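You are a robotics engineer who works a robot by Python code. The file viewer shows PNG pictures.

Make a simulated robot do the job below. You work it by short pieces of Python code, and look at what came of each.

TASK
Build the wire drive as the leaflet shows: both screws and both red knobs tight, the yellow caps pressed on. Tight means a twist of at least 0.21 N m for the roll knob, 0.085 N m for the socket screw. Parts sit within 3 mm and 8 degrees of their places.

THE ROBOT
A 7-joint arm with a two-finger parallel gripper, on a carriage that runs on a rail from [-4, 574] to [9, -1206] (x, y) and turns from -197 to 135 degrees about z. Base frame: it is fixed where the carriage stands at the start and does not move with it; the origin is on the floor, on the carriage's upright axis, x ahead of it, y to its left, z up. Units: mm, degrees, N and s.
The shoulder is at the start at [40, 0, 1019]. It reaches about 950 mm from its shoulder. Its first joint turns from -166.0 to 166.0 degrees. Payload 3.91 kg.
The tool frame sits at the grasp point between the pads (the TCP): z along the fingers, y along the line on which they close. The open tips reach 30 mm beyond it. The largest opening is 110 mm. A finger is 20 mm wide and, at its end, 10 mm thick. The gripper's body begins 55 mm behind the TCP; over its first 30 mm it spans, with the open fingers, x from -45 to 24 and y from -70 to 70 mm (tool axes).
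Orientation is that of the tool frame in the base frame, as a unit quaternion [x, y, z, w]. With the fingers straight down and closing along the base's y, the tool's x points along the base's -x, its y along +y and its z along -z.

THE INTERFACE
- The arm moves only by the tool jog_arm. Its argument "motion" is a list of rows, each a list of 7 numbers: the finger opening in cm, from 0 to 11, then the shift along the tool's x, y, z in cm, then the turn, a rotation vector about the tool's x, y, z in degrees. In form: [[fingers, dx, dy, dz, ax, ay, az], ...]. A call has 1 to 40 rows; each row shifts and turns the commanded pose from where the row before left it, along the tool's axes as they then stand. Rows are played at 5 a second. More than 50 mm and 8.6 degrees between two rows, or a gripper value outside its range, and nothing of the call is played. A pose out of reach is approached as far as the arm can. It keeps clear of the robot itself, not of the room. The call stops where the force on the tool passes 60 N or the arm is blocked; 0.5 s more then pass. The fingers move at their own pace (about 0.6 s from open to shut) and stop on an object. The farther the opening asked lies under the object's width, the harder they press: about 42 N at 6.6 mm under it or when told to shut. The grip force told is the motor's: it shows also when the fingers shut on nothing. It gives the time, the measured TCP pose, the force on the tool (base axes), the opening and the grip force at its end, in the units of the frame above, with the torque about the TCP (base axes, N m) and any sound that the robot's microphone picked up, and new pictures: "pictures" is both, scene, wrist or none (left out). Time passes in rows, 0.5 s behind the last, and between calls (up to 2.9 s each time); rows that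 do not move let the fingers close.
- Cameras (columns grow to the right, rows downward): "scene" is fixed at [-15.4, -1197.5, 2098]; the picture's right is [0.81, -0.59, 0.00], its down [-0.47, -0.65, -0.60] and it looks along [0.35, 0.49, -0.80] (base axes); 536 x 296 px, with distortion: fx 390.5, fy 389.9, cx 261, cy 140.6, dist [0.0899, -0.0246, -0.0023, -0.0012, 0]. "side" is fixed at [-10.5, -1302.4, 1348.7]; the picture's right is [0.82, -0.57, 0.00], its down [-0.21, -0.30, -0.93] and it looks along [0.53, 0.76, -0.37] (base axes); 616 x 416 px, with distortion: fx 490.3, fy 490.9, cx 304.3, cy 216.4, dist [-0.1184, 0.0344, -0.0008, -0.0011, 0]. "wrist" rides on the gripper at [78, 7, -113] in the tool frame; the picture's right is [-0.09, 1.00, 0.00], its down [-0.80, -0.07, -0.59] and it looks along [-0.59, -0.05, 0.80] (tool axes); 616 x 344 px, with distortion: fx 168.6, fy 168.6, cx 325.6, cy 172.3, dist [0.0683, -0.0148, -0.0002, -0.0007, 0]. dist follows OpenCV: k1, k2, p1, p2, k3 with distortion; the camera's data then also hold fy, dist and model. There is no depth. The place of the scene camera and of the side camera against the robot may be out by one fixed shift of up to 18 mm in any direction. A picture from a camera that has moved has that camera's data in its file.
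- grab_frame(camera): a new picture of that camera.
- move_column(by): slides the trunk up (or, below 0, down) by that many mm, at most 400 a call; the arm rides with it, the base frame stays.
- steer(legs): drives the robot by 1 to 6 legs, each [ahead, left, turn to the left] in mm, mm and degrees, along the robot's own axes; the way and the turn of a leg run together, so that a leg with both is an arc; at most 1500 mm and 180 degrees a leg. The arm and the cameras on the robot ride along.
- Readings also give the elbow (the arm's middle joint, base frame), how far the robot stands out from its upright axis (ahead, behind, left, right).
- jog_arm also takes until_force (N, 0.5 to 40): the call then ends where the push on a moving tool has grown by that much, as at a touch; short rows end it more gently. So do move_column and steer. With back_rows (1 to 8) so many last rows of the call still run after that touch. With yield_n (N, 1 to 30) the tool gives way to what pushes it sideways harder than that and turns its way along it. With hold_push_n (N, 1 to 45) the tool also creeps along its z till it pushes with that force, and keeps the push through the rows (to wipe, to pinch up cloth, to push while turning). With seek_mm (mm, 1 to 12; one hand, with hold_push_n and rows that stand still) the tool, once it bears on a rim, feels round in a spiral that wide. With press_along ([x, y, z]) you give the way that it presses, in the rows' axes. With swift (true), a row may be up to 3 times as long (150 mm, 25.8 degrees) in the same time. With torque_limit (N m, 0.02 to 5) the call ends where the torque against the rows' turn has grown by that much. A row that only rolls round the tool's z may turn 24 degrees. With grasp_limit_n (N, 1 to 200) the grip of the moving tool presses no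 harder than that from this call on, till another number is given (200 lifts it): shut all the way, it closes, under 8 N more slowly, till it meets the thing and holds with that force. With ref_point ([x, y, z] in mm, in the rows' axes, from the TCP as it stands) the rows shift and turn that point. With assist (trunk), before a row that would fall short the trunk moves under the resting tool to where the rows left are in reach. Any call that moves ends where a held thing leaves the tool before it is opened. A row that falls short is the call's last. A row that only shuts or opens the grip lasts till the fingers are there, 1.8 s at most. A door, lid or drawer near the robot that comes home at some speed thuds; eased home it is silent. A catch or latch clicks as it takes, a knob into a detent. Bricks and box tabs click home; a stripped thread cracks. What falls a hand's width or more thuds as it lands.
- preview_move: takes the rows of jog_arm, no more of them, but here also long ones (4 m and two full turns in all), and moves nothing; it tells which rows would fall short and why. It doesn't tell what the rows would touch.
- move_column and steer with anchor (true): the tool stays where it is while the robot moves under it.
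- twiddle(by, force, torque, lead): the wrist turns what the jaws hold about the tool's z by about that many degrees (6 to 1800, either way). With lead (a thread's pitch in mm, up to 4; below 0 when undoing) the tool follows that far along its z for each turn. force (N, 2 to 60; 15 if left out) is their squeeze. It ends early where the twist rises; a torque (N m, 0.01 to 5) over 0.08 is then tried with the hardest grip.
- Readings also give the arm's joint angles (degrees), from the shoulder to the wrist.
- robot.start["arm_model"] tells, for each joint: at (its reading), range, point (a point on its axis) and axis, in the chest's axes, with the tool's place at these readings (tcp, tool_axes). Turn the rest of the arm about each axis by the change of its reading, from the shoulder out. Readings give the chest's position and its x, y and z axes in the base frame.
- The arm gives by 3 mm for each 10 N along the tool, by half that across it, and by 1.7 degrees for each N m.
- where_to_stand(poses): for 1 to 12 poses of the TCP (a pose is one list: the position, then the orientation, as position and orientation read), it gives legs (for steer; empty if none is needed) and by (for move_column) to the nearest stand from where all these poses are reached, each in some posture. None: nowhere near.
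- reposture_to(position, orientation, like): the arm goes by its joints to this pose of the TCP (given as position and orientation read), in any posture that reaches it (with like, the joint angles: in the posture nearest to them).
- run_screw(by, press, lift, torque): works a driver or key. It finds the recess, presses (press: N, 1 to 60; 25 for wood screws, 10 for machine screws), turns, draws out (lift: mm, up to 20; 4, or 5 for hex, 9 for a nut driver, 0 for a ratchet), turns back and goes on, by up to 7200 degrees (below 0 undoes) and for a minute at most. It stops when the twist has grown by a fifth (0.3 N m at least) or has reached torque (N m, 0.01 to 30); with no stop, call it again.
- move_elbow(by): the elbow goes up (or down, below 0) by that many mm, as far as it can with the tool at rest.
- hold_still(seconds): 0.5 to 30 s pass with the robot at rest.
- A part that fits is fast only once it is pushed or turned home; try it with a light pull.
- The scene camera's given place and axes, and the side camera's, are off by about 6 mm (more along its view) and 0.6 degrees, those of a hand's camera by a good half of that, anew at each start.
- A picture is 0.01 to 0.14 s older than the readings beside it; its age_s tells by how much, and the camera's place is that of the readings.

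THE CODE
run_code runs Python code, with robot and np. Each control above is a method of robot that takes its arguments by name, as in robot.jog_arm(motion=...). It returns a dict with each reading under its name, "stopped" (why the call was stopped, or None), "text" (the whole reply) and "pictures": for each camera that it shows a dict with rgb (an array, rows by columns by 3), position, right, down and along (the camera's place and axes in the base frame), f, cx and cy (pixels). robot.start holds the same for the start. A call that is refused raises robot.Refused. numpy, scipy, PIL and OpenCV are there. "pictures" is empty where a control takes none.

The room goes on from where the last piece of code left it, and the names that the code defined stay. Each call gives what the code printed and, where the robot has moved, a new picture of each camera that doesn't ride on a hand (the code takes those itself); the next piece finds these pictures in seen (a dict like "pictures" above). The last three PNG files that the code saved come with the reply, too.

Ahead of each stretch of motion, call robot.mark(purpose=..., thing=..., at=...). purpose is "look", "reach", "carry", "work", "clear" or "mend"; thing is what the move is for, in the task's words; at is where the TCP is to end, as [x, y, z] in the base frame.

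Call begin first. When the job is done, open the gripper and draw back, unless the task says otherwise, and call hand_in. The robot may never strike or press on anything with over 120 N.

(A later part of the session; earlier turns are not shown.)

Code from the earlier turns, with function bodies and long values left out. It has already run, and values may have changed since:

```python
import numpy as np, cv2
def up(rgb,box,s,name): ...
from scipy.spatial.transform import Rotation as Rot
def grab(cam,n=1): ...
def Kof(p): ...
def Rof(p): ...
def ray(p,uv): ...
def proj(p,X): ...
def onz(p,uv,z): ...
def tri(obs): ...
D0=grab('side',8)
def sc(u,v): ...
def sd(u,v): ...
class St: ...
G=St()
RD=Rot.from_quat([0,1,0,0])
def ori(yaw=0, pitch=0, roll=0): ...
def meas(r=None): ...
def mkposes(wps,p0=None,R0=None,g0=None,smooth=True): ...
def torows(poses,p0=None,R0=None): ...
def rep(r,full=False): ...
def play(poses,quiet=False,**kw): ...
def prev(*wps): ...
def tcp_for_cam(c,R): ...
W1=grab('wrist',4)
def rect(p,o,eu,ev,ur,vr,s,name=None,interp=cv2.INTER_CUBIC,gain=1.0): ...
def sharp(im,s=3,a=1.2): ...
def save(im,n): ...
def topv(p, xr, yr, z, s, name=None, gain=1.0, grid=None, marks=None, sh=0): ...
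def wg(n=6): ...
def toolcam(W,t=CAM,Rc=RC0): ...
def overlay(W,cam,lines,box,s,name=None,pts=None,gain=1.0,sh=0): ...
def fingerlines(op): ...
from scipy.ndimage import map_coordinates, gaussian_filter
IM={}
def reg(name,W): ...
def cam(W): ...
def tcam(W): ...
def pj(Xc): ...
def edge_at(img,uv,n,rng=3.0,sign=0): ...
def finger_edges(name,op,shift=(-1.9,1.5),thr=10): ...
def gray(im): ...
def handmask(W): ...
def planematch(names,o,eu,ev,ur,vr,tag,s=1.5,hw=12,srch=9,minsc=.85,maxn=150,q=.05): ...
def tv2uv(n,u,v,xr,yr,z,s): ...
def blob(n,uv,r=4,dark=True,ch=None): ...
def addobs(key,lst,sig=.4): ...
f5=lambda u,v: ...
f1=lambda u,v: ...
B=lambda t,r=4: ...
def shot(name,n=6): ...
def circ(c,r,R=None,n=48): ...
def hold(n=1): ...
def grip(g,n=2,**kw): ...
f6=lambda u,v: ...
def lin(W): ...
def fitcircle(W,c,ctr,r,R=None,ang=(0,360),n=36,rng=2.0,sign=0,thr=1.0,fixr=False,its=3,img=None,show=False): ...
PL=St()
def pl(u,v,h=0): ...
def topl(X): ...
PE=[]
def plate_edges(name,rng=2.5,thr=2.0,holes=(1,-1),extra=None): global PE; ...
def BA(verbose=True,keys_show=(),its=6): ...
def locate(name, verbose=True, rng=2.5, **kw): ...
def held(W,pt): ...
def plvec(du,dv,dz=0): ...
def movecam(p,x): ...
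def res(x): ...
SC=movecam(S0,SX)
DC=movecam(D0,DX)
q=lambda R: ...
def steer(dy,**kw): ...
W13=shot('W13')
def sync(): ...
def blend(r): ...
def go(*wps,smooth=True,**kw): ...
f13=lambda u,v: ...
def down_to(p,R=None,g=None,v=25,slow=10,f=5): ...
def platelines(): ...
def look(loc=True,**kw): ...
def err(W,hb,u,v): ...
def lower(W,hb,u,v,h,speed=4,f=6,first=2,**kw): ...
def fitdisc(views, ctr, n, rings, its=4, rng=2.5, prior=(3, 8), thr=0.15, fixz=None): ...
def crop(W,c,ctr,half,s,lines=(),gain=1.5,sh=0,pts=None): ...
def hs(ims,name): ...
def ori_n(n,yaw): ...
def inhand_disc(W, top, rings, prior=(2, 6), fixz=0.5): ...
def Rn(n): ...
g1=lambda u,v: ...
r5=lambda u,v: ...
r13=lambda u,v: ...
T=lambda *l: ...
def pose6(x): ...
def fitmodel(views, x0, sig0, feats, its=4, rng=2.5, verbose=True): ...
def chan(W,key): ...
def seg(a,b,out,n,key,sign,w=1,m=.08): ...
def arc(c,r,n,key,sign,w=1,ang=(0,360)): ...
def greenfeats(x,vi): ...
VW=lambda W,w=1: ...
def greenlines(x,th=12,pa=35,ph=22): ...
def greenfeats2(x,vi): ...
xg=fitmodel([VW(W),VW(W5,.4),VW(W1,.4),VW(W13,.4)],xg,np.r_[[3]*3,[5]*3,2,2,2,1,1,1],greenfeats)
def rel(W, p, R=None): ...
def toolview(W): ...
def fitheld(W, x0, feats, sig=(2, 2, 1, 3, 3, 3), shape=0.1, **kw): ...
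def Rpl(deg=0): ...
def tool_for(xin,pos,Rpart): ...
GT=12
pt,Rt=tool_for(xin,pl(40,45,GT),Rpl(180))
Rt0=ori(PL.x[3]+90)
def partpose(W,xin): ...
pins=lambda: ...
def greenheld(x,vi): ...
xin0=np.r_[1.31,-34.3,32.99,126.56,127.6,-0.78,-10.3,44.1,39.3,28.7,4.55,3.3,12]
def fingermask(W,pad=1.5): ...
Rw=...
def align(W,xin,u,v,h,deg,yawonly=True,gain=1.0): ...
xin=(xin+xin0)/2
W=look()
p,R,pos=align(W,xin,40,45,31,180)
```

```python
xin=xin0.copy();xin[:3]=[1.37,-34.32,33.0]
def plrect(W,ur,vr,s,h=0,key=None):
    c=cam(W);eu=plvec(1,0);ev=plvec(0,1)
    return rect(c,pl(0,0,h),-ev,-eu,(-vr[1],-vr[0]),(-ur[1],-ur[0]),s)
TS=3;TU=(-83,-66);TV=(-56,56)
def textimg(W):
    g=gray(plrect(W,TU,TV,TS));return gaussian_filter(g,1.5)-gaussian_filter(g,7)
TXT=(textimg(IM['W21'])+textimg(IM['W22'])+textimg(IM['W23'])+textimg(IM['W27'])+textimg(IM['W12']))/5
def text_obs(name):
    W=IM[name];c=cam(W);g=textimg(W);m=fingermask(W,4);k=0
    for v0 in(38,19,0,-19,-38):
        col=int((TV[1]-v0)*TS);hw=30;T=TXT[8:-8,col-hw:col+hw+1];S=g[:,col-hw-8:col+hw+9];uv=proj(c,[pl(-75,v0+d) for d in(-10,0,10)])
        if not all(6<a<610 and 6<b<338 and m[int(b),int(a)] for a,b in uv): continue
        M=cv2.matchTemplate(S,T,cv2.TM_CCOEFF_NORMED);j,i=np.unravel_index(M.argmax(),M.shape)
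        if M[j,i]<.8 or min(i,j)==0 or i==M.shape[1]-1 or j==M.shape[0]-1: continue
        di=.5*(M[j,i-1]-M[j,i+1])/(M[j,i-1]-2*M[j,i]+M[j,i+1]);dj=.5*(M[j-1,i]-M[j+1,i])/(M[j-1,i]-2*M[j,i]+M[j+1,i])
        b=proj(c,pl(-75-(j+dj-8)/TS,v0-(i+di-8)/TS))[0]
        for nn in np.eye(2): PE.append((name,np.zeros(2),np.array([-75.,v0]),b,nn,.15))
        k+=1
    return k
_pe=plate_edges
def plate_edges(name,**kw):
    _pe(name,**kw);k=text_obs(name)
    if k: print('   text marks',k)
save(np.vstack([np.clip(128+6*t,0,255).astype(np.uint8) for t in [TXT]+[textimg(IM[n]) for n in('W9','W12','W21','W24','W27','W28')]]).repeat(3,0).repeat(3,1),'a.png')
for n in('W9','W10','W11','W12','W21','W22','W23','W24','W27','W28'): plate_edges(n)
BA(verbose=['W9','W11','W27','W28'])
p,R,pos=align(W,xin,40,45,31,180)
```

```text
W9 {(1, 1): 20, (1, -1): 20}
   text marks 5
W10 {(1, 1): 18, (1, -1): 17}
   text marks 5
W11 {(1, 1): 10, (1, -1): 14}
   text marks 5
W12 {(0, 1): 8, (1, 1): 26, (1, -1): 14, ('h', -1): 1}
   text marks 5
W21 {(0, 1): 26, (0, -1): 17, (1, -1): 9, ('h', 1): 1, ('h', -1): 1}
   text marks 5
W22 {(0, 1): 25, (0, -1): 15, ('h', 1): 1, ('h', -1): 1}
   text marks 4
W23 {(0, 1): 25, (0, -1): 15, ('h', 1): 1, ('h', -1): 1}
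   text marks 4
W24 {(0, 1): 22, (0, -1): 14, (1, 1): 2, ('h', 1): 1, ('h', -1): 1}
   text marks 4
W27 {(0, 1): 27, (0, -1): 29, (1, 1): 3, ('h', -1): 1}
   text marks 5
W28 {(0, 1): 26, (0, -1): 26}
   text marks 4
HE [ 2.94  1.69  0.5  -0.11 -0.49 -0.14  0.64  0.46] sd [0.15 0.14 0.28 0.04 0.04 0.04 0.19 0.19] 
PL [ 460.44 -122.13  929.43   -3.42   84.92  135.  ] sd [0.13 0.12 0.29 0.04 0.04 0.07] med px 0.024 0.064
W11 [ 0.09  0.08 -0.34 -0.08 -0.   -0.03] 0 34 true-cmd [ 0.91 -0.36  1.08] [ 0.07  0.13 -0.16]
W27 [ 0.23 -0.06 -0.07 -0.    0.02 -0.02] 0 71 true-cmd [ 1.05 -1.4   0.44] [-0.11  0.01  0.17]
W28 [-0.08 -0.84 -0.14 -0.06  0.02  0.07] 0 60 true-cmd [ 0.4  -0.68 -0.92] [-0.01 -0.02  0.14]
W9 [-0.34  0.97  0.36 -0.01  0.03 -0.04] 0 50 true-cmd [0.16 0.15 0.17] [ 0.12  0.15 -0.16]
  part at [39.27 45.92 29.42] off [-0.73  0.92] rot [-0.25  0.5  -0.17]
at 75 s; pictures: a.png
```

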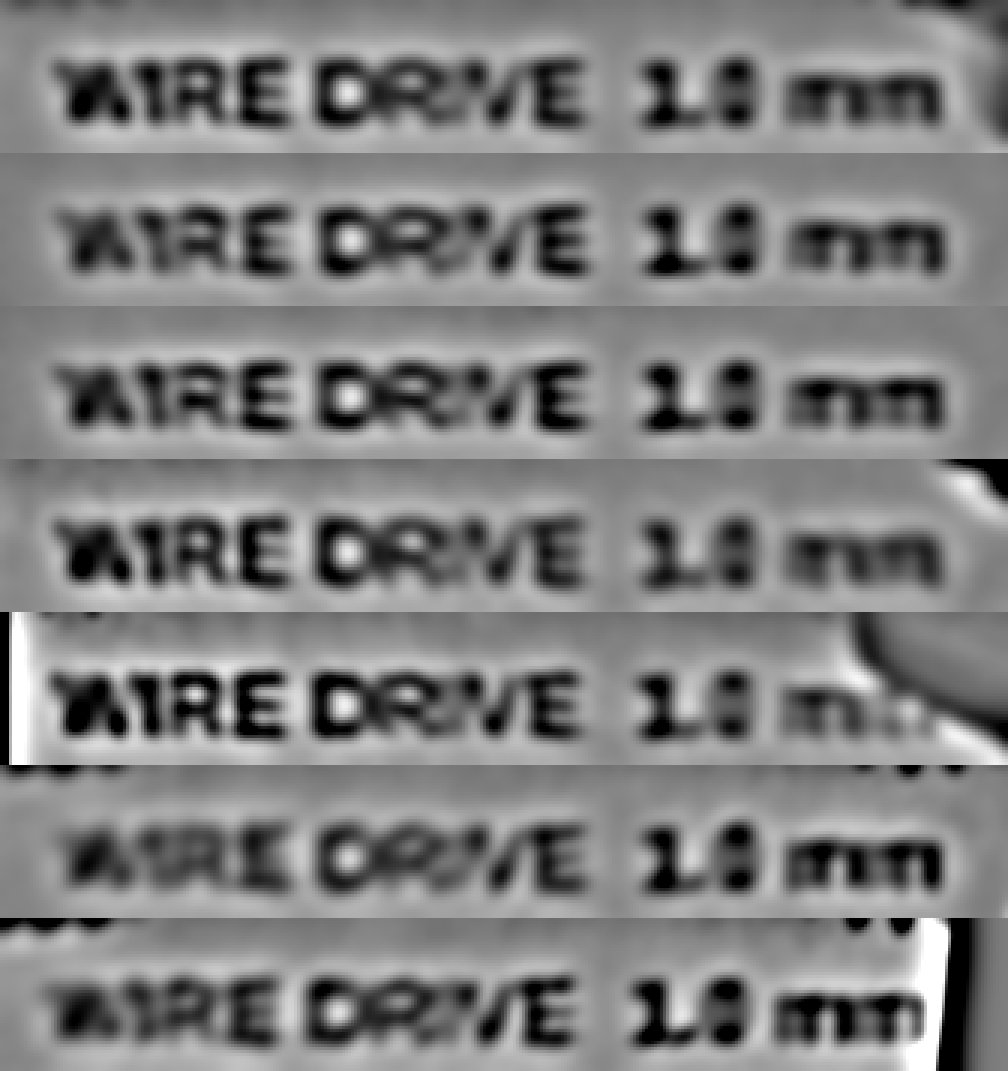

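```python
import io,contextlib
def quiet(f,*a,**k):
    with contextlib.redirect_stdout(io.StringIO()): return f(*a,**k)
def retext():
    global TXT
    ns=('W9','W10','W11','W12','W21','W22','W27')
    for n in ns: quiet(_pe,n)
    quiet(BA,verbose=False);TXT=sum(textimg(IM[n]) for n in ns)/len(ns)
for n in('W23','W24','W28'): quiet(_pe,n)
retext()
for n in('W9','W10','W11','W12','W21','W22','W23','W24','W27','W28'): quiet(plate_edges,n)
BA(verbose=['W9','W11','W27','W28'])
xin=fitheld(IM['W27'],xin0,greenheld,sig=(1,1,.3,.5,.4,1),shape=.2,mask=fingermask(IM['W27']))
p,R,pos=align(W,xin,40,45,pos[2]-1,180,gain=.8)
r=play(mkposes([dict(p=p,R=R,n=1),dict(p=p+[0,0,-6],v=2),dict(p=p+[0,0,10.3-(pos[2]-1)],v=3)],smooth=False),until_force=6)
W=look();p,R,pos=align(W,xin,40,45,12,180)
overlay(W,cam(W),pins(),(230,40,440,200),6,'a.png',gain=1.5);
```

```text
HE [ 2.86  1.62  0.46 -0.14 -0.47 -0.14  0.65  0.44] sd [0.15 0.14 0.28 0.04 0.04 0.04 0.19 0.19] 
PL [ 460.37 -121.99  929.68   -3.43   84.81  134.87] sd [0.13 0.12 0.29 0.04 0.04 0.07] med px 0.023 0.063
W11 [ 0.2   0.04 -0.23 -0.04 -0.01 -0.02] 0 33 true-cmd [ 1.01 -0.41  1.2 ] [ 0.11  0.13 -0.15]
W27 [ 0.25 -0.05 -0.15  0.02  0.03 -0.01] 0 71 true-cmd [ 1.08 -1.39  0.36] [-0.08  0.02  0.17]
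W28 [-0.04 -0.89 -0.15 -0.06  0.03  0.04] 0 63 true-cmd [ 0.44 -0.73 -0.93] [-0.01 -0.    0.11]
W9 [-0.22  0.88  0.43  0.03  0.02 -0.02] 0 50 true-cmd [0.28 0.06 0.23] [ 0.16  0.13 -0.14]
fit [ -0.03   0.16   0.05  -0.11   1.    -0.15 -10.4   44.04  39.49  28.72   4.56   3.44  12.03] 
  sd [0.11 0.17 0.29 0.42 0.73 0.19 0.11 0.16 0.15 0.15 0.12 0.06 0.21] N 67 med 0.09
  part at [39.38 45.63 29.22] off [-0.62  0.63] rot [-0.14 -0.49 -0.34]
t 77.2 pos [468.1 -76.4 974.5] cmd-err [-0.1  -1.    0.47] rot-err [ 0.16 -0.06 -0.32] F [-0.5, -0.5, 1.1] T [0.1, 0.04, 0.01] open 9.0 grip 41.6 stopped stopped in row 8: the force on the tool changed by as much as was asked; the commanded pose now lies on the row's line, as far along as the tool got
   J [-23.3, 18.1, -1.0, 109.3, 0.3, 52.5, -63.9] trunk [-465.0, 125.0]
   > joints allow a turn about the tool's z of: [290.0, -160.0]
   > stopped in row 8: the force on the tool changed by as much as was asked; the commanded pose now lies on the row's line, as far along as the tool got
W29 {(0, 1): 26, (0, -1): 24}
   text marks 4
W29 fix [-0.31 -0.3   0.34 -0.02  0.1   0.06] med 0.07 true [468.52 -76.89 975.41] true-cmd [ 0.42 -0.49  0.91] [-0.05  0.12  0.1 ]
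  part at [39.75 44.22 12.77] off [-0.25 -0.78] rot [-0.02 -0.41 -0.33]
at 77 s; pictures: scene, side, a.png
```

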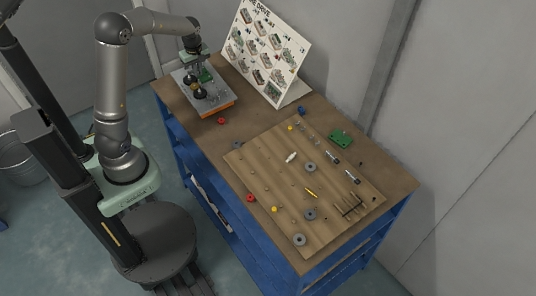

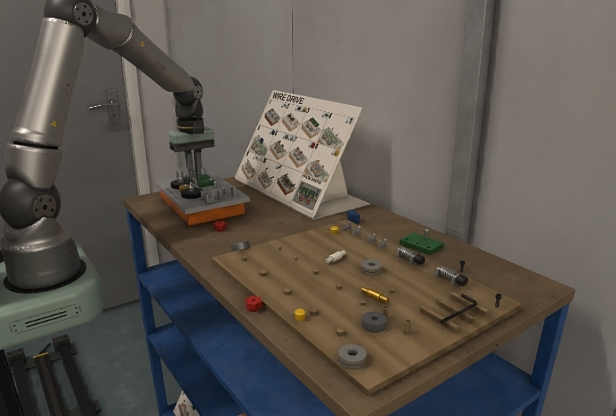

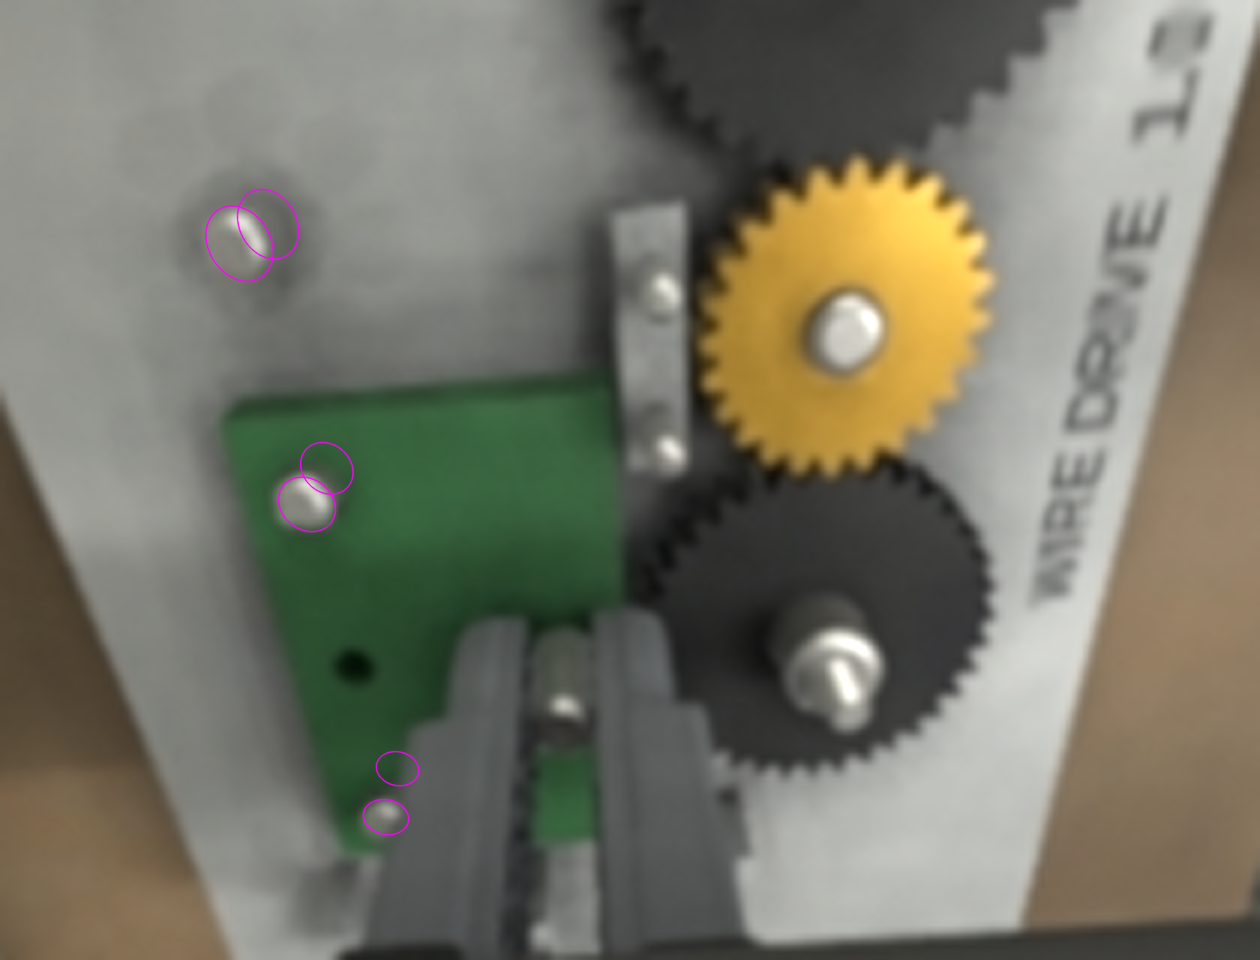

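```python
AM=robot.start['arm_model']
def fk(q,chest=np.zeros(3),full=False):
    T=np.eye(4);pts_=[]
    for i in range(7):
        ax=np.array(AM['axis'][i],float);ax/=np.linalg.norm(ax);p0=np.array(AM['point'][i],float);R=Rot.from_rotvec(ax*np.radians(q[i]-AM['at'][i])).as_matrix()
        pts_.append(T[:3,:3]@p0+T[:3,3]+chest);M=np.eye(4);M[:3,:3]=R;M[:3,3]=p0-R@p0;T=T@M
    tcp=T[:3,:3]@np.array(AM['tcp'])+T[:3,3]+chest
    return (tcp,pts_) if full else tcp
print(fk(G.last['joint angles'],np.array(G.last['chest position'])),G.last['position'])
for j4 in(2,5,10,20,30,40,60,140,147):
    q=list(AM['at']);q[3]=j4;t,pp=fk(q,full=True);print(j4,round(np.linalg.norm(pp[5]-pp[1]),1),round(np.linalg.norm(pp[6]-pp[5]),1),end=' | ')
print()
x0=np.r_[748,-642,891.3,0,0,12,xg[6:]]
m2,_=tri([(cam(W13),r13(1211,485)[1]),(cam(W1),(339/2,383/2)),(SC,sc(791,559))]);print(m2,_)
x0[:2]=onz(cam(W13),r13(1211,485)[1],891.3)[:2]
xg2=fitmodel([VW(W13),VW(W1,.5)],x0,np.r_[3,3,.5,.3,.3,5,[.2]*6],greenfeats)
hs([crop(W13,cam(W13),xg2[:3]+[15,0,0],45,8,greenlines(xg2,pa=34,ph=24)),crop(D0,DC,xg2[:3]+[15,0,0],30,12,greenlines(xg2,pa=34,ph=24))],'a.png')
t2,R2_=pose6(xg2);post=t2+R2_.apply([34,0,0]);print(post)
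for pit in(0,10,15):
    R=ori(xg2[5],pit);print(pit,robot.where_to_stand(poses=[list(map(float,post+[0,0,12]-R.apply([0,0,22])))+q_ for q_ in [[float(v) for v in R.as_quat()]]])['text'])
```

```text
[471.1  -82.91 974.77] [468.1, -76.4, 974.5]
2 741.2 70.0 | 5 742.6 70.0 | 10 743.8 70.0 | 20 741.9 70.0 | 30 734.4 70.0 | 40 721.3 70.0 | 60 678.8 70.0 | 140 324.7 70.0 | 147 283.3 70.0 | 
[ 750.5  -640.41  890.61] [6.3, 8.5, 2.7]
fit [ 739.71 -639.33  894.2    -0.16   -0.17    9.02  -10.52   44.16   39.55   28.45    4.23    3.28] 
  sd [0.77 0.69 0.65 0.23 0.23 0.27 0.16 0.18 0.18 0.24 0.12 0.14] N 211 med 0.10
[ 773.29 -634.    894.29]
0 legs: None
by: None
10 legs: [[-2.1, -305.5, 0.0]]
by: 100.0
15 legs: [[-2.1, -305.5, 0.0]]
by: 100.0
at 77 s; pictures: scene, side, a.png
```

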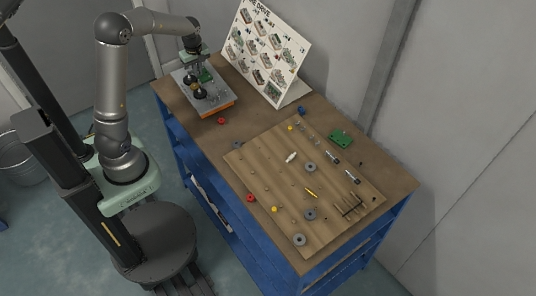

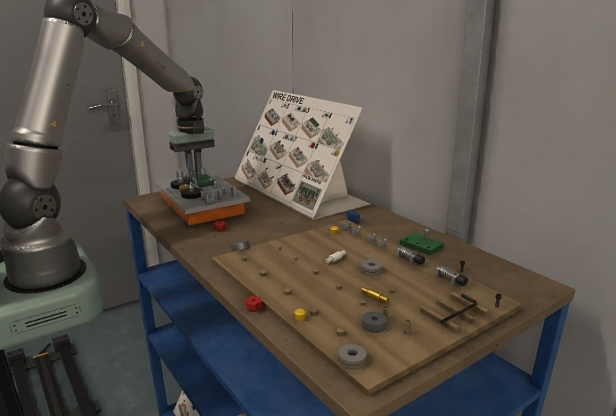

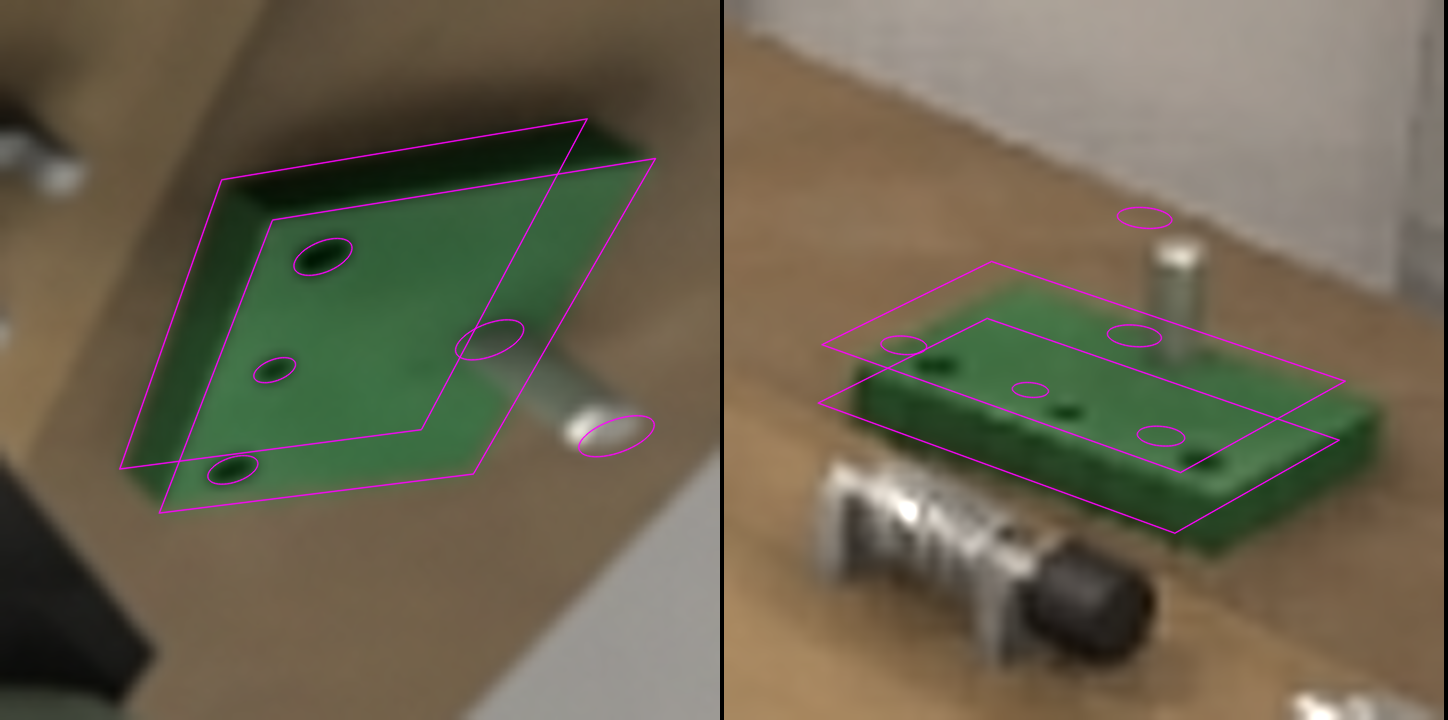

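```python
def steer(dy,**kw):
    r=robot.steer(legs=[[0,dy,0]],**kw);G.last=r;sync();rep(r);print('   base',r['robot x, y, heading']);return r
robot.mark(purpose='clear',thing='green arm',at=[475,-95,1030])
r=grip(2.2,1);p=G.p.copy()
r=go(dict(p=p+[0,0,30],v=18),dict(p=[480,-100,1030],R=ori(62),g=2.8,v=25))
W=look();W30=W
post=np.array([775.5,-634.7,891.4]);Rt=ori(9,12);zt=Rt.apply([0,0,1.]);pg=post+[0,0,14]-zt*20.3
robot.mark(purpose='reach',thing='green arm',at=[round(v) for v in pg])
steer(-340)
r=go(dict(p=pg+[-40,20,75],R=ori(14,10)),dict(p=pg+[0,0,34],R=Rt,v=22))
W=look(False)
x0=xg2.copy();x0[:3]=[742,-640,891.4]
xg2=fitmodel([VW(W)],x0,np.r_[3,3,.5,.3,.3,3,[.2]*6],greenfeats)
overlay(W,cam(W),greenlines(xg2,pa=34,ph=24),(150,30,450,200),5,'a.png',gain=1.5)
overlay(W30,cam(W30),pins(),(200,0,460,200),5,'b.png',gain=1.3);
```

```text
t 77.8 pos [468.1 -76.4 974.4] cmd-err [ 0.   0.  -0.1] rot-err [0. 0. 0.] F [0.0, 0.0, -0.3] T [-0.03, 0.0, -0.06] open 22.1 grip 0.0 stopped None
   J [-23.3, 18.1, -1.0, 109.3, 0.4, 52.5, -63.9] trunk [-465.0, 125.0]
   > mean force: [0.24, 0.16, 0.39]
   > joints allow a turn about the tool's z of: [290.0, -160.0]
t 80.0 pos [ 479.8  -99.2 1030.8] cmd-err [-0.2  0.8  0.8] rot-err [-0.2  -0.12  0.52] F [-0.3, 1.1, -0.3] T [0.02, 0.02, -0.02] open 27.8 grip 0.1 stopped None
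   J [-23.6, 14.7, -5.1, 104.3, 1.4, 60.9, -43.8] trunk [-465.0, 125.0]
   > joints allow a turn about the tool's z of: [270.0, -140.0]
W30 {(0, 1): 24, (0, -1): 26, (1, 1): 9, ('h', -1): 1}
   text marks 4
W30 fix [ 0.52 -1.1   0.48  0.1   0.02  0.01] med 0.06 true [ 480.95  -99.79 1031.7 ] true-cmd [ 1.05 -0.19  1.3 ] [ 0.09 -0.02  0.33]
t 82.4 pos [ 482.6 -444.8 1031.6] cmd-err [0. 0. 0.] rot-err [0. 0. 0.] F [-0.2, 0.3, 0.4] T [0.0, -0.01, 0.06] open 27.8 grip 0.1 stopped None
   J [-23.7, 14.8, -5.1, 104.2, 1.3, 61.1, -43.2] trunk [-465.0, 125.0]
   base [3.7, -609.8, 0.7]
t 85.5 pos [ 770.7 -635.2  958.1] cmd-err [-0.63  0.16 -1.16] rot-err [0.04 0.14 0.35] F [0.7, -0.1, 0.2] T [0.03, 0.02, 0.02] open 27.8 grip 0.0 stopped None
   J [-2.3, 54.4, -14.4, 51.0, 16.1, 64.7, -19.2] trunk [-465.0, 125.0]
   > joints allow a turn about the tool's z of: [200.0, -170.0]
fit [ 741.3  -641.96  892.65   -0.23   -0.15    9.21  -10.36   44.14   39.68   28.9     4.56    3.32] 
  sd [0.41 0.06 0.88 0.24 0.28 0.13 0.11 0.18 0.21 0.18 0.06 0.08] N 111 med 0.08
at 86 s; pictures: scene, side, a.png, b.png
```

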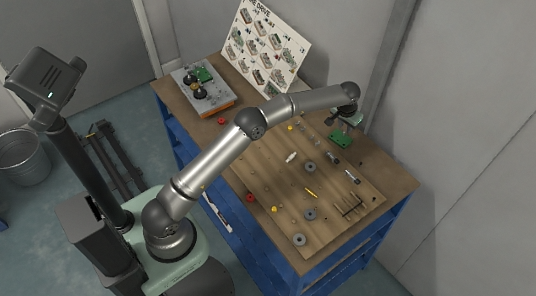

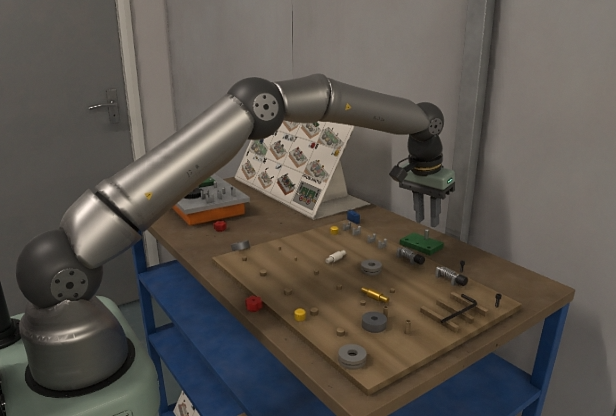

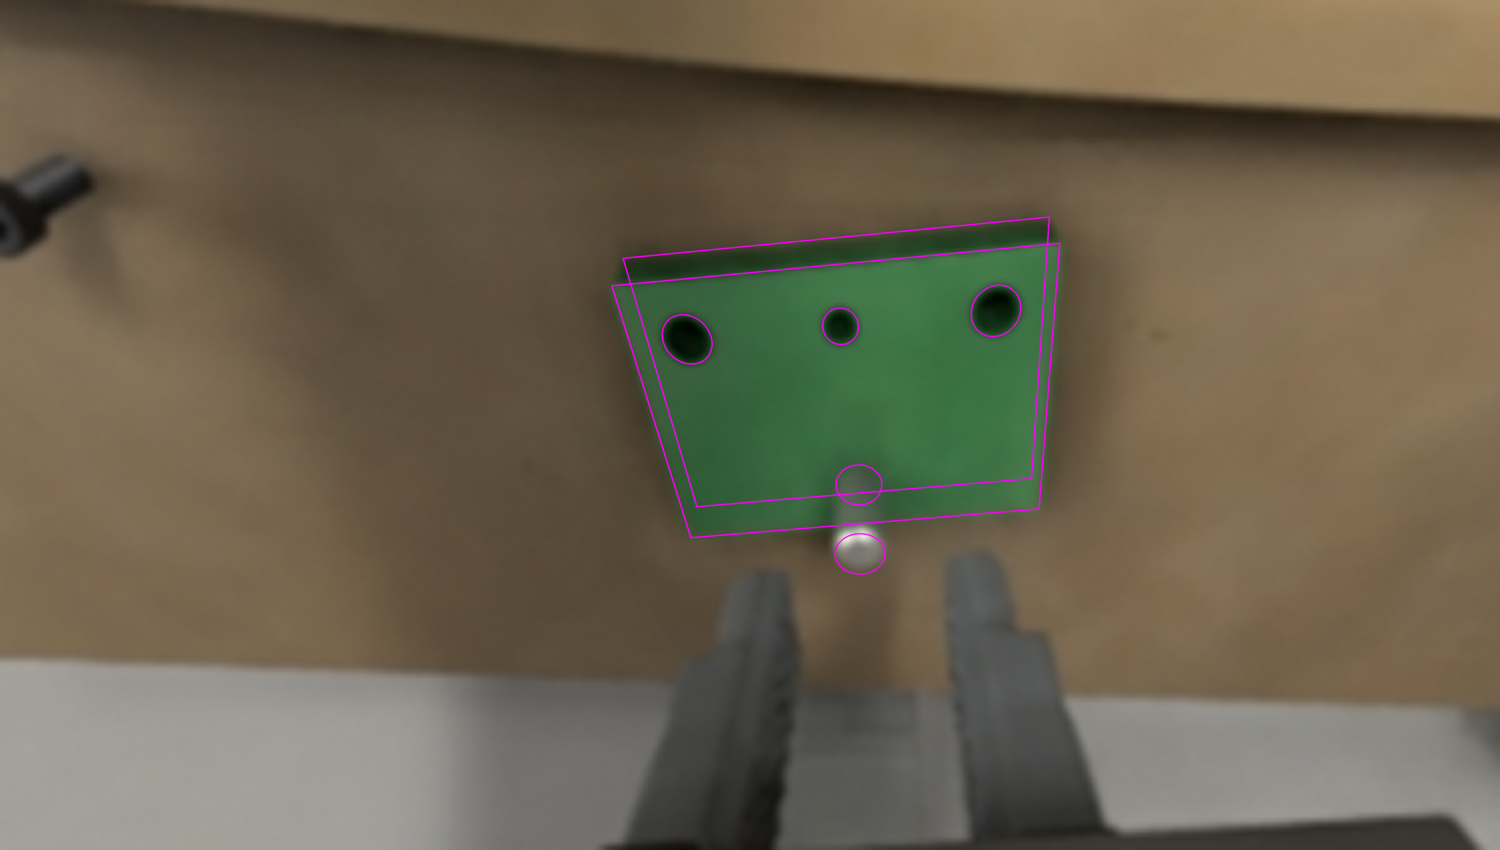

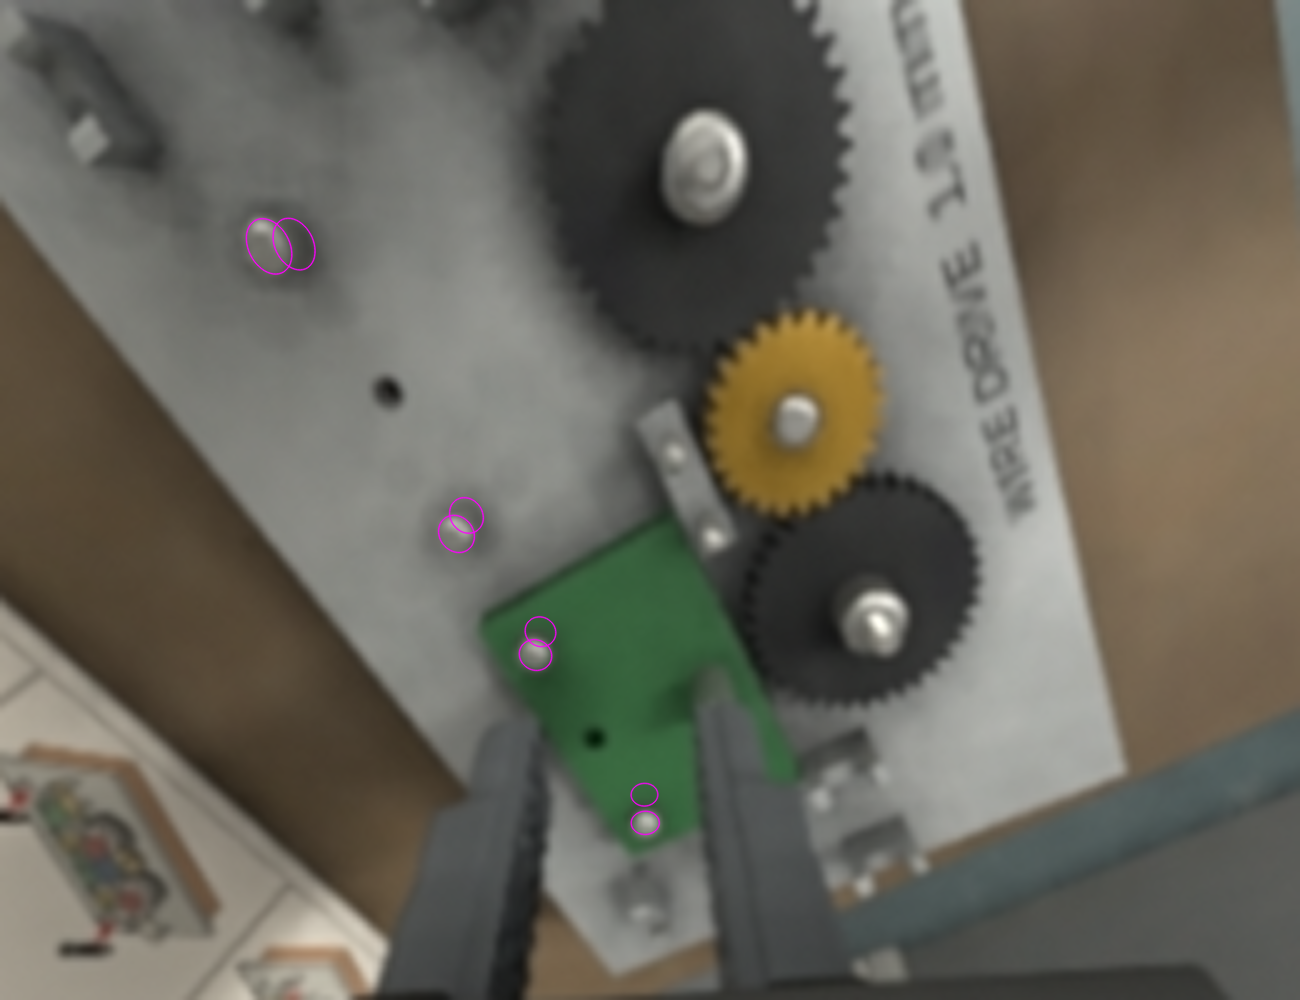

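```python
Wg2=W
t2,R2_=pose6(xg2);post=t2+R2_.apply([34,0,0]);Rt=ori(xg2[5],12);zt=Rt.apply([0,0,1.]);pg=post+[0,0,14]-zt*20.3
p_,R_=rel(W,pg,Rt)
r=play(mkposes([dict(p=p_+[0,0,10],R=R_,v=12,g=2.4),dict(p=p_,v=5)]),until_force=5)
if not r['stopped']: r=grip(0,3,grasp_limit_n=200)
W=look(False);Wg3=W
def topose(t,R,rest): return np.r_[t,np.degrees(R.as_rotvec()),rest]
xin=topose(W['Rr'].inv().apply(t2-W['P']),W['Rr'].inv()*ori(xg2[5])*RD.inv(),xg2[6:]);print(xin)
xin=fitheld(W,xin,greenfeats,sig=(2,2,.7,.7,.7,3),mask=fingermask(W));print(xin)
overlay(W,tcam(W),greenlines(xin,pa=34,ph=23),(230,70,420,200),7,'a.png',gain=1.5);
```

```text
t 87.5 pos [ 771.9 -636.2  926.1] cmd-err [ 1.29  0.83 -0.21] rot-err [ 0.14  0.37 -0.09] F [0.3, 0.2, -0.6] T [0.0, 0.01, 0.02] open 23.9 grip 0.1 stopped None
   J [-2.2, 55.9, -14.0, 53.1, 16.3, 61.0, -19.3] trunk [-465.0, 125.0]
   > joints allow a turn about the tool's z of: [210.0, -170.0]
t 88.5 pos [ 771.7 -636.2  925.9] cmd-err [ 1.09  0.83 -0.41] rot-err [ 0.39  0.16 -0.18] F [-0.4, -0.5, 0.7] T [-0.05, 0.04, 0.01] open 9.1 grip 41.6 stopped None
   J [-2.1, 55.7, -13.8, 53.6, 16.5, 60.6, -19.5] trunk [-465.0, 125.0]
   > mean force: [0.04, 0.06, 0.2]
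   > joints allow a turn about the tool's z of: [210.0, -170.0]
[  37.27   -1.44   26.65   -0.57 -167.98   -0.5   -10.36   44.14   39.68   28.9     4.56    3.32]
fit [ -0.34   1.04  -0.33   0.    -0.25   0.22 -10.37  44.15  39.68  28.88   4.53   3.25] 
  sd [0.18 0.07 0.31 0.24 0.32 0.13 0.07 0.1  0.08 0.08 0.04 0.08] N 101 med 0.09
[  37.68   -0.41   26.9    -0.9  -168.23   -0.46  -10.37   44.15   39.68   28.88    4.53    3.25]
at 89 s; pictures: scene, side, a.png
```

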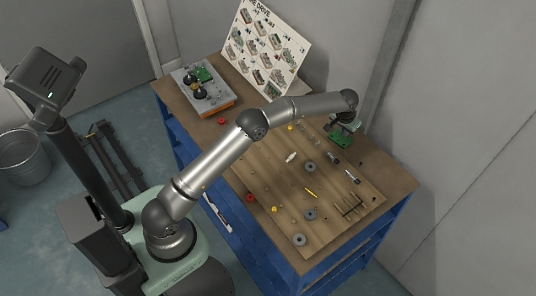

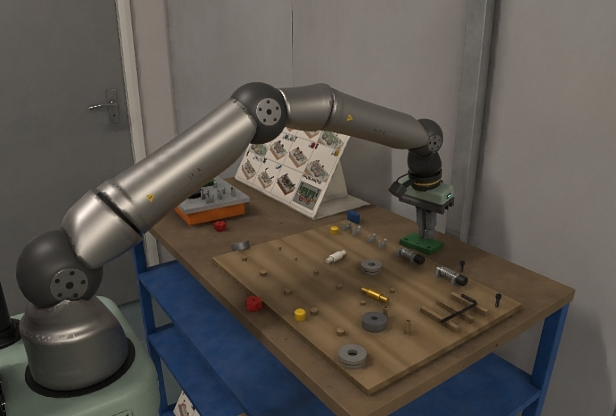

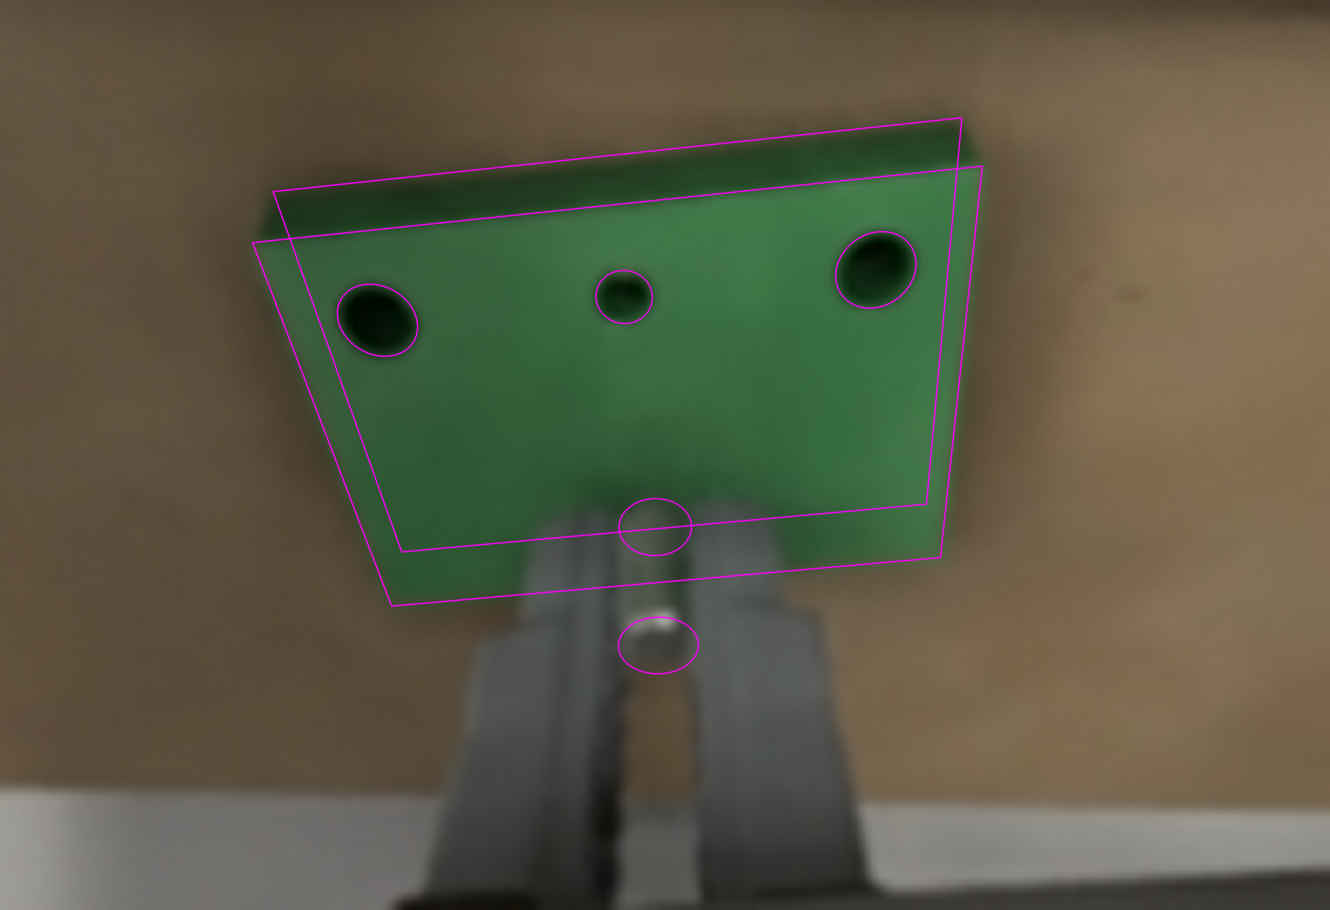

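```python
pt,Rt=tool_for(xin,pl(40,-45,GT),Rpl(180))
robot.mark(purpose='carry',thing='green arm',at=[round(v) for v in pt])
p=G.p.copy();R0_=G.R;Rz=lambda d:Rot.from_euler('z',d,degrees=True)
wps=[dict(p=p+[-3,0,35],v=15),dict(p=[690,-570,1015],R=Rz(35)*R0_,w=8),dict(p=[560,-400,1025],R=Rz(100)*R0_,w=8),dict(p=[485,-215,1025],R=Rz(155)*R0_,w=8),dict(p=pt+[0,0,42],R=Rt,w=6,v=22)]
prev(*wps,dict(p=pt))
r=go(*wps)
W=look()
def greenheld2(x,vi):
    a0,a1_,hb_,hs_,rh,rm=x[6:12];k='i'
    return [seg([a0,-hb_,-x[12]],[a0,hb_,-x[12]],[-1,0,0],24,k,1),seg([a0+2,hb_,0],[a1_,hb_,0],[0,1,0],14,'green',-1),seg([a0+2,-hb_,0],[a1_,-hb_,0],[0,-1,0],14,'green',-1),seg([a1_,-hb_,0],[a1_,hb_,0],[1,0,0],24,'green',-1),
      arc([0,hs_,0],rh,10,'G',1,ang=(-80,80)),arc([0,-hs_,0],rh,10,'G',1,ang=(-80,80)),arc([0,0,0],rm,8,'G',1,ang=(-90,90))]
xin1=np.r_[xin,12];x2=fitheld(W,xin1,greenheld2,sig=(1,1,.5,1,1,2),shape=.15,mask=fingermask(W))
for xx in(xin1,x2): align(W,xx,40,-45,31,180)
hs([overlay(W,tcam(W),greenlines(xx,pa=34,ph=23),(255,80,380,175),6,gain=1.5) for xx in(xin1,x2)],'a.png')
overlay(W,cam(W),pins()+platelines()[1:],(130,0,560,200),3.5,'b.png',gain=1.3);
```

```text
28 every row is in reach
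t 94.7 pos [ 469.3 -165.3 1019. ] cmd-err [3.04 1.99 1.3 ] rot-err [ 0.27  0.04 -0.36] F [0.6, 0.6, -1.3] T [-0.01, 0.04, -0.02] open 9.1 grip 42.1 stopped None
   J [-29.1, 43.8, 25.5, 63.6, -7.9, 82.9, -124.4] trunk [-465.0, 125.0]
   > joints allow a turn about the tool's z of: [320.0, -60.0]
W33 {(0, -1): 18, (1, 1): 24, (1, -1): 27, ('h', -1): 1}
W33 fix [-0.24 -0.77  0.41 -0.15  0.04  0.11] med 0.06 true [ 468.94 -166.61 1019.22] true-cmd [1.66 0.02 1.09] [-0.06  0.11 -0.03]
fit [ -0.12   0.06   0.37   1.27  -1.01   0.72 -10.42  44.14  39.75  28.88   4.59   3.3   12.02] 
  sd [0.25 0.1  0.46 0.37 0.63 0.19 0.13 0.15 0.14 0.11 0.1  0.1  0.15] N 84 med 0.10
  part at [ 42.56 -44.23  55.46] off [2.56 0.77] rot [ 0.03  0.13 -0.15]
  part at [ 42.68 -44.29  55.82] off [2.68 0.71] rot [-1.24  1.14  0.57]
at 95 s; pictures: scene, side, a.png, b.png
```

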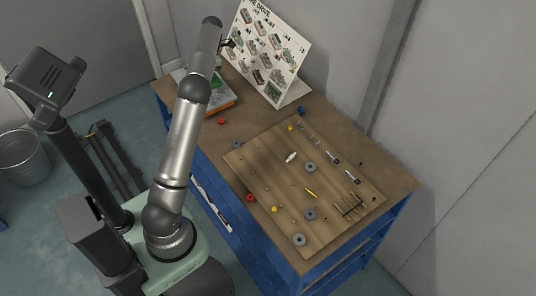

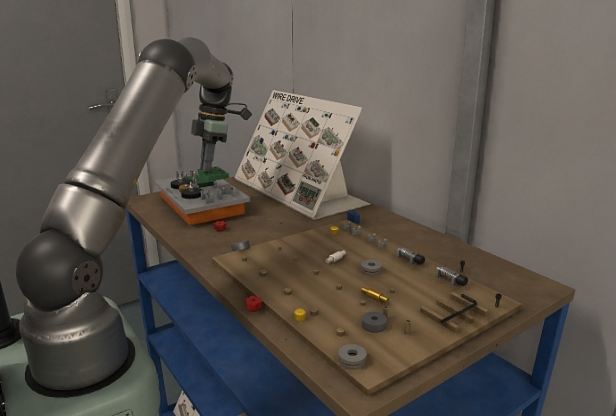

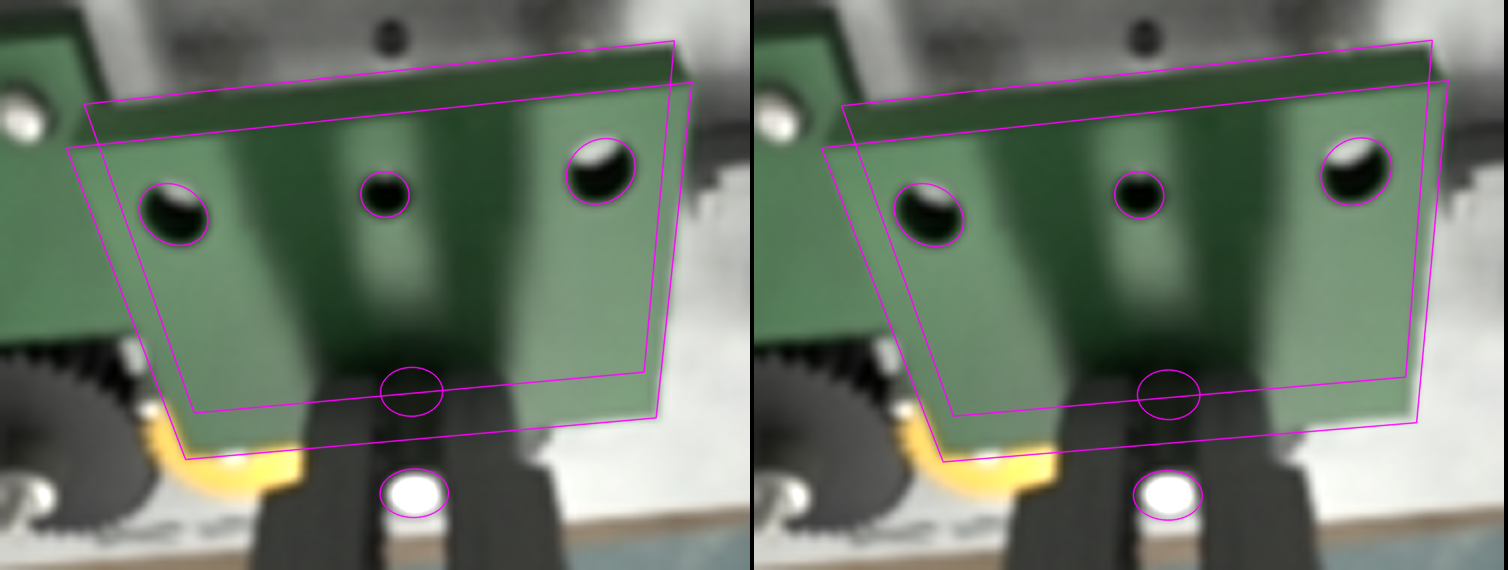

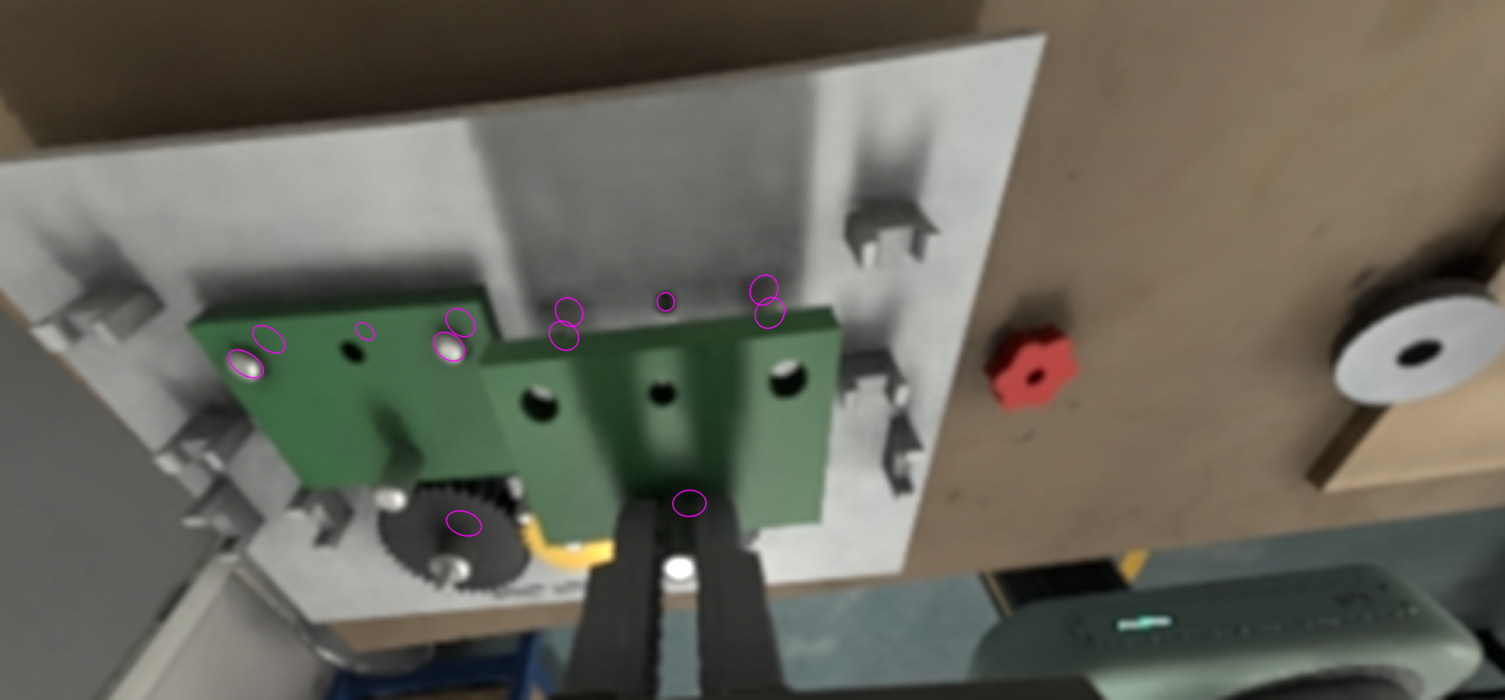

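```python
xin=xin1
p,R,pos=align(W,xin,40,-45,31.5,180,gain=.8)
r=play(mkposes([dict(p=p+[0,0,12],R=R,v=10),dict(p=p,v=5)],smooth=False),until_force=5)
W=look();p,R,pos=align(W,xin,40,-45,31,180,gain=.8)
if np.linalg.norm(pos[:2]-[40,-45])>1.0:
    p,R,pos=align(W,xin,40,-45,28.6,180,gain=.7)
    r=play(mkposes([dict(p=p,R=R,n=1)],smooth=False),until_force=5);W=look()
p,R,pos=align(W,xin,40,-45,28,180,gain=.7)
if np.linalg.norm(pos[:2]-[40,-45])<1.3:
    r=play(mkposes([dict(p=p,R=R,n=1),dict(p=p+[0,0,-6],v=2),dict(p=p+[0,0,10.3-28],v=3)],smooth=False),until_force=6)
    W=look();p,R,pos=align(W,xin,40,-45,12,180)
overlay(W,cam(W),pins(),(200,40,440,200),6,'a.png',gain=1.3);
```

```text
part at [ 42.56 -44.23  55.46] off [2.56 0.77] rot [ 0.03  0.13 -0.15]
t 97.0 pos [ 465.5 -165.9  993.9] cmd-err [ 0.31  1.3  -0.28] rot-err [ 0.18  0.03 -0.39] F [-0.5, 0.0, -1.8] T [-0.03, 0.03, 0.03] open 9.1 grip 42.1 stopped None
   J [-28.8, 44.4, 25.4, 66.7, -8.2, 79.4, -124.2] trunk [-465.0, 125.0]
   > joints allow a turn about the tool's z of: [330.0, -70.0]
W34 {(0, -1): 17, (1, 1): 20, (1, -1): 27}
W34 fix [ 0.11 -1.09 -0.19 -0.13  0.04  0.08] med 0.05 true [ 466.39 -166.99  994.32] true-cmd [1.2  0.21 0.15] [-0.    0.1  -0.23]
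  part at [ 40.04 -44.75  30.56] off [0.04 0.25] rot [ 0.08  0.12 -0.2 ]
  part at [ 40.04 -44.75  30.56] off [0.04 0.25] rot [ 0.08  0.12 -0.2 ]
t 98.9 pos [ 466.7 -168.3  976.5] cmd-err [ 1.55 -0.82  2.58] rot-err [0.14 0.03 0.1 ] F [-1.7, 0.4, 4.6] T [0.03, 0.12, -0.01] open 9.1 grip 42.2 stopped None
   J [-28.4, 45.2, 25.5, 68.3, -8.6, 77.1, -124.9] trunk [-465.0, 125.0]
   > joints allow a turn about the tool's z of: [330.0, -70.0]
W35 {(0, -1): 2, (1, 1): 21, (1, -1): 27}
W35 fix [-0.06 -0.29  0.05 -0.03  0.02  0.02] med 0.05 true [ 466.96 -168.4   976.5 ] true-cmd [ 1.81 -0.92  2.58] [0.13 0.13 0.1 ]
  part at [ 40.67 -45.76  12.72] off [ 0.67 -0.76] rot [0.22 0.15 0.32]
at 99 s; pictures: scene, side, a.png
```

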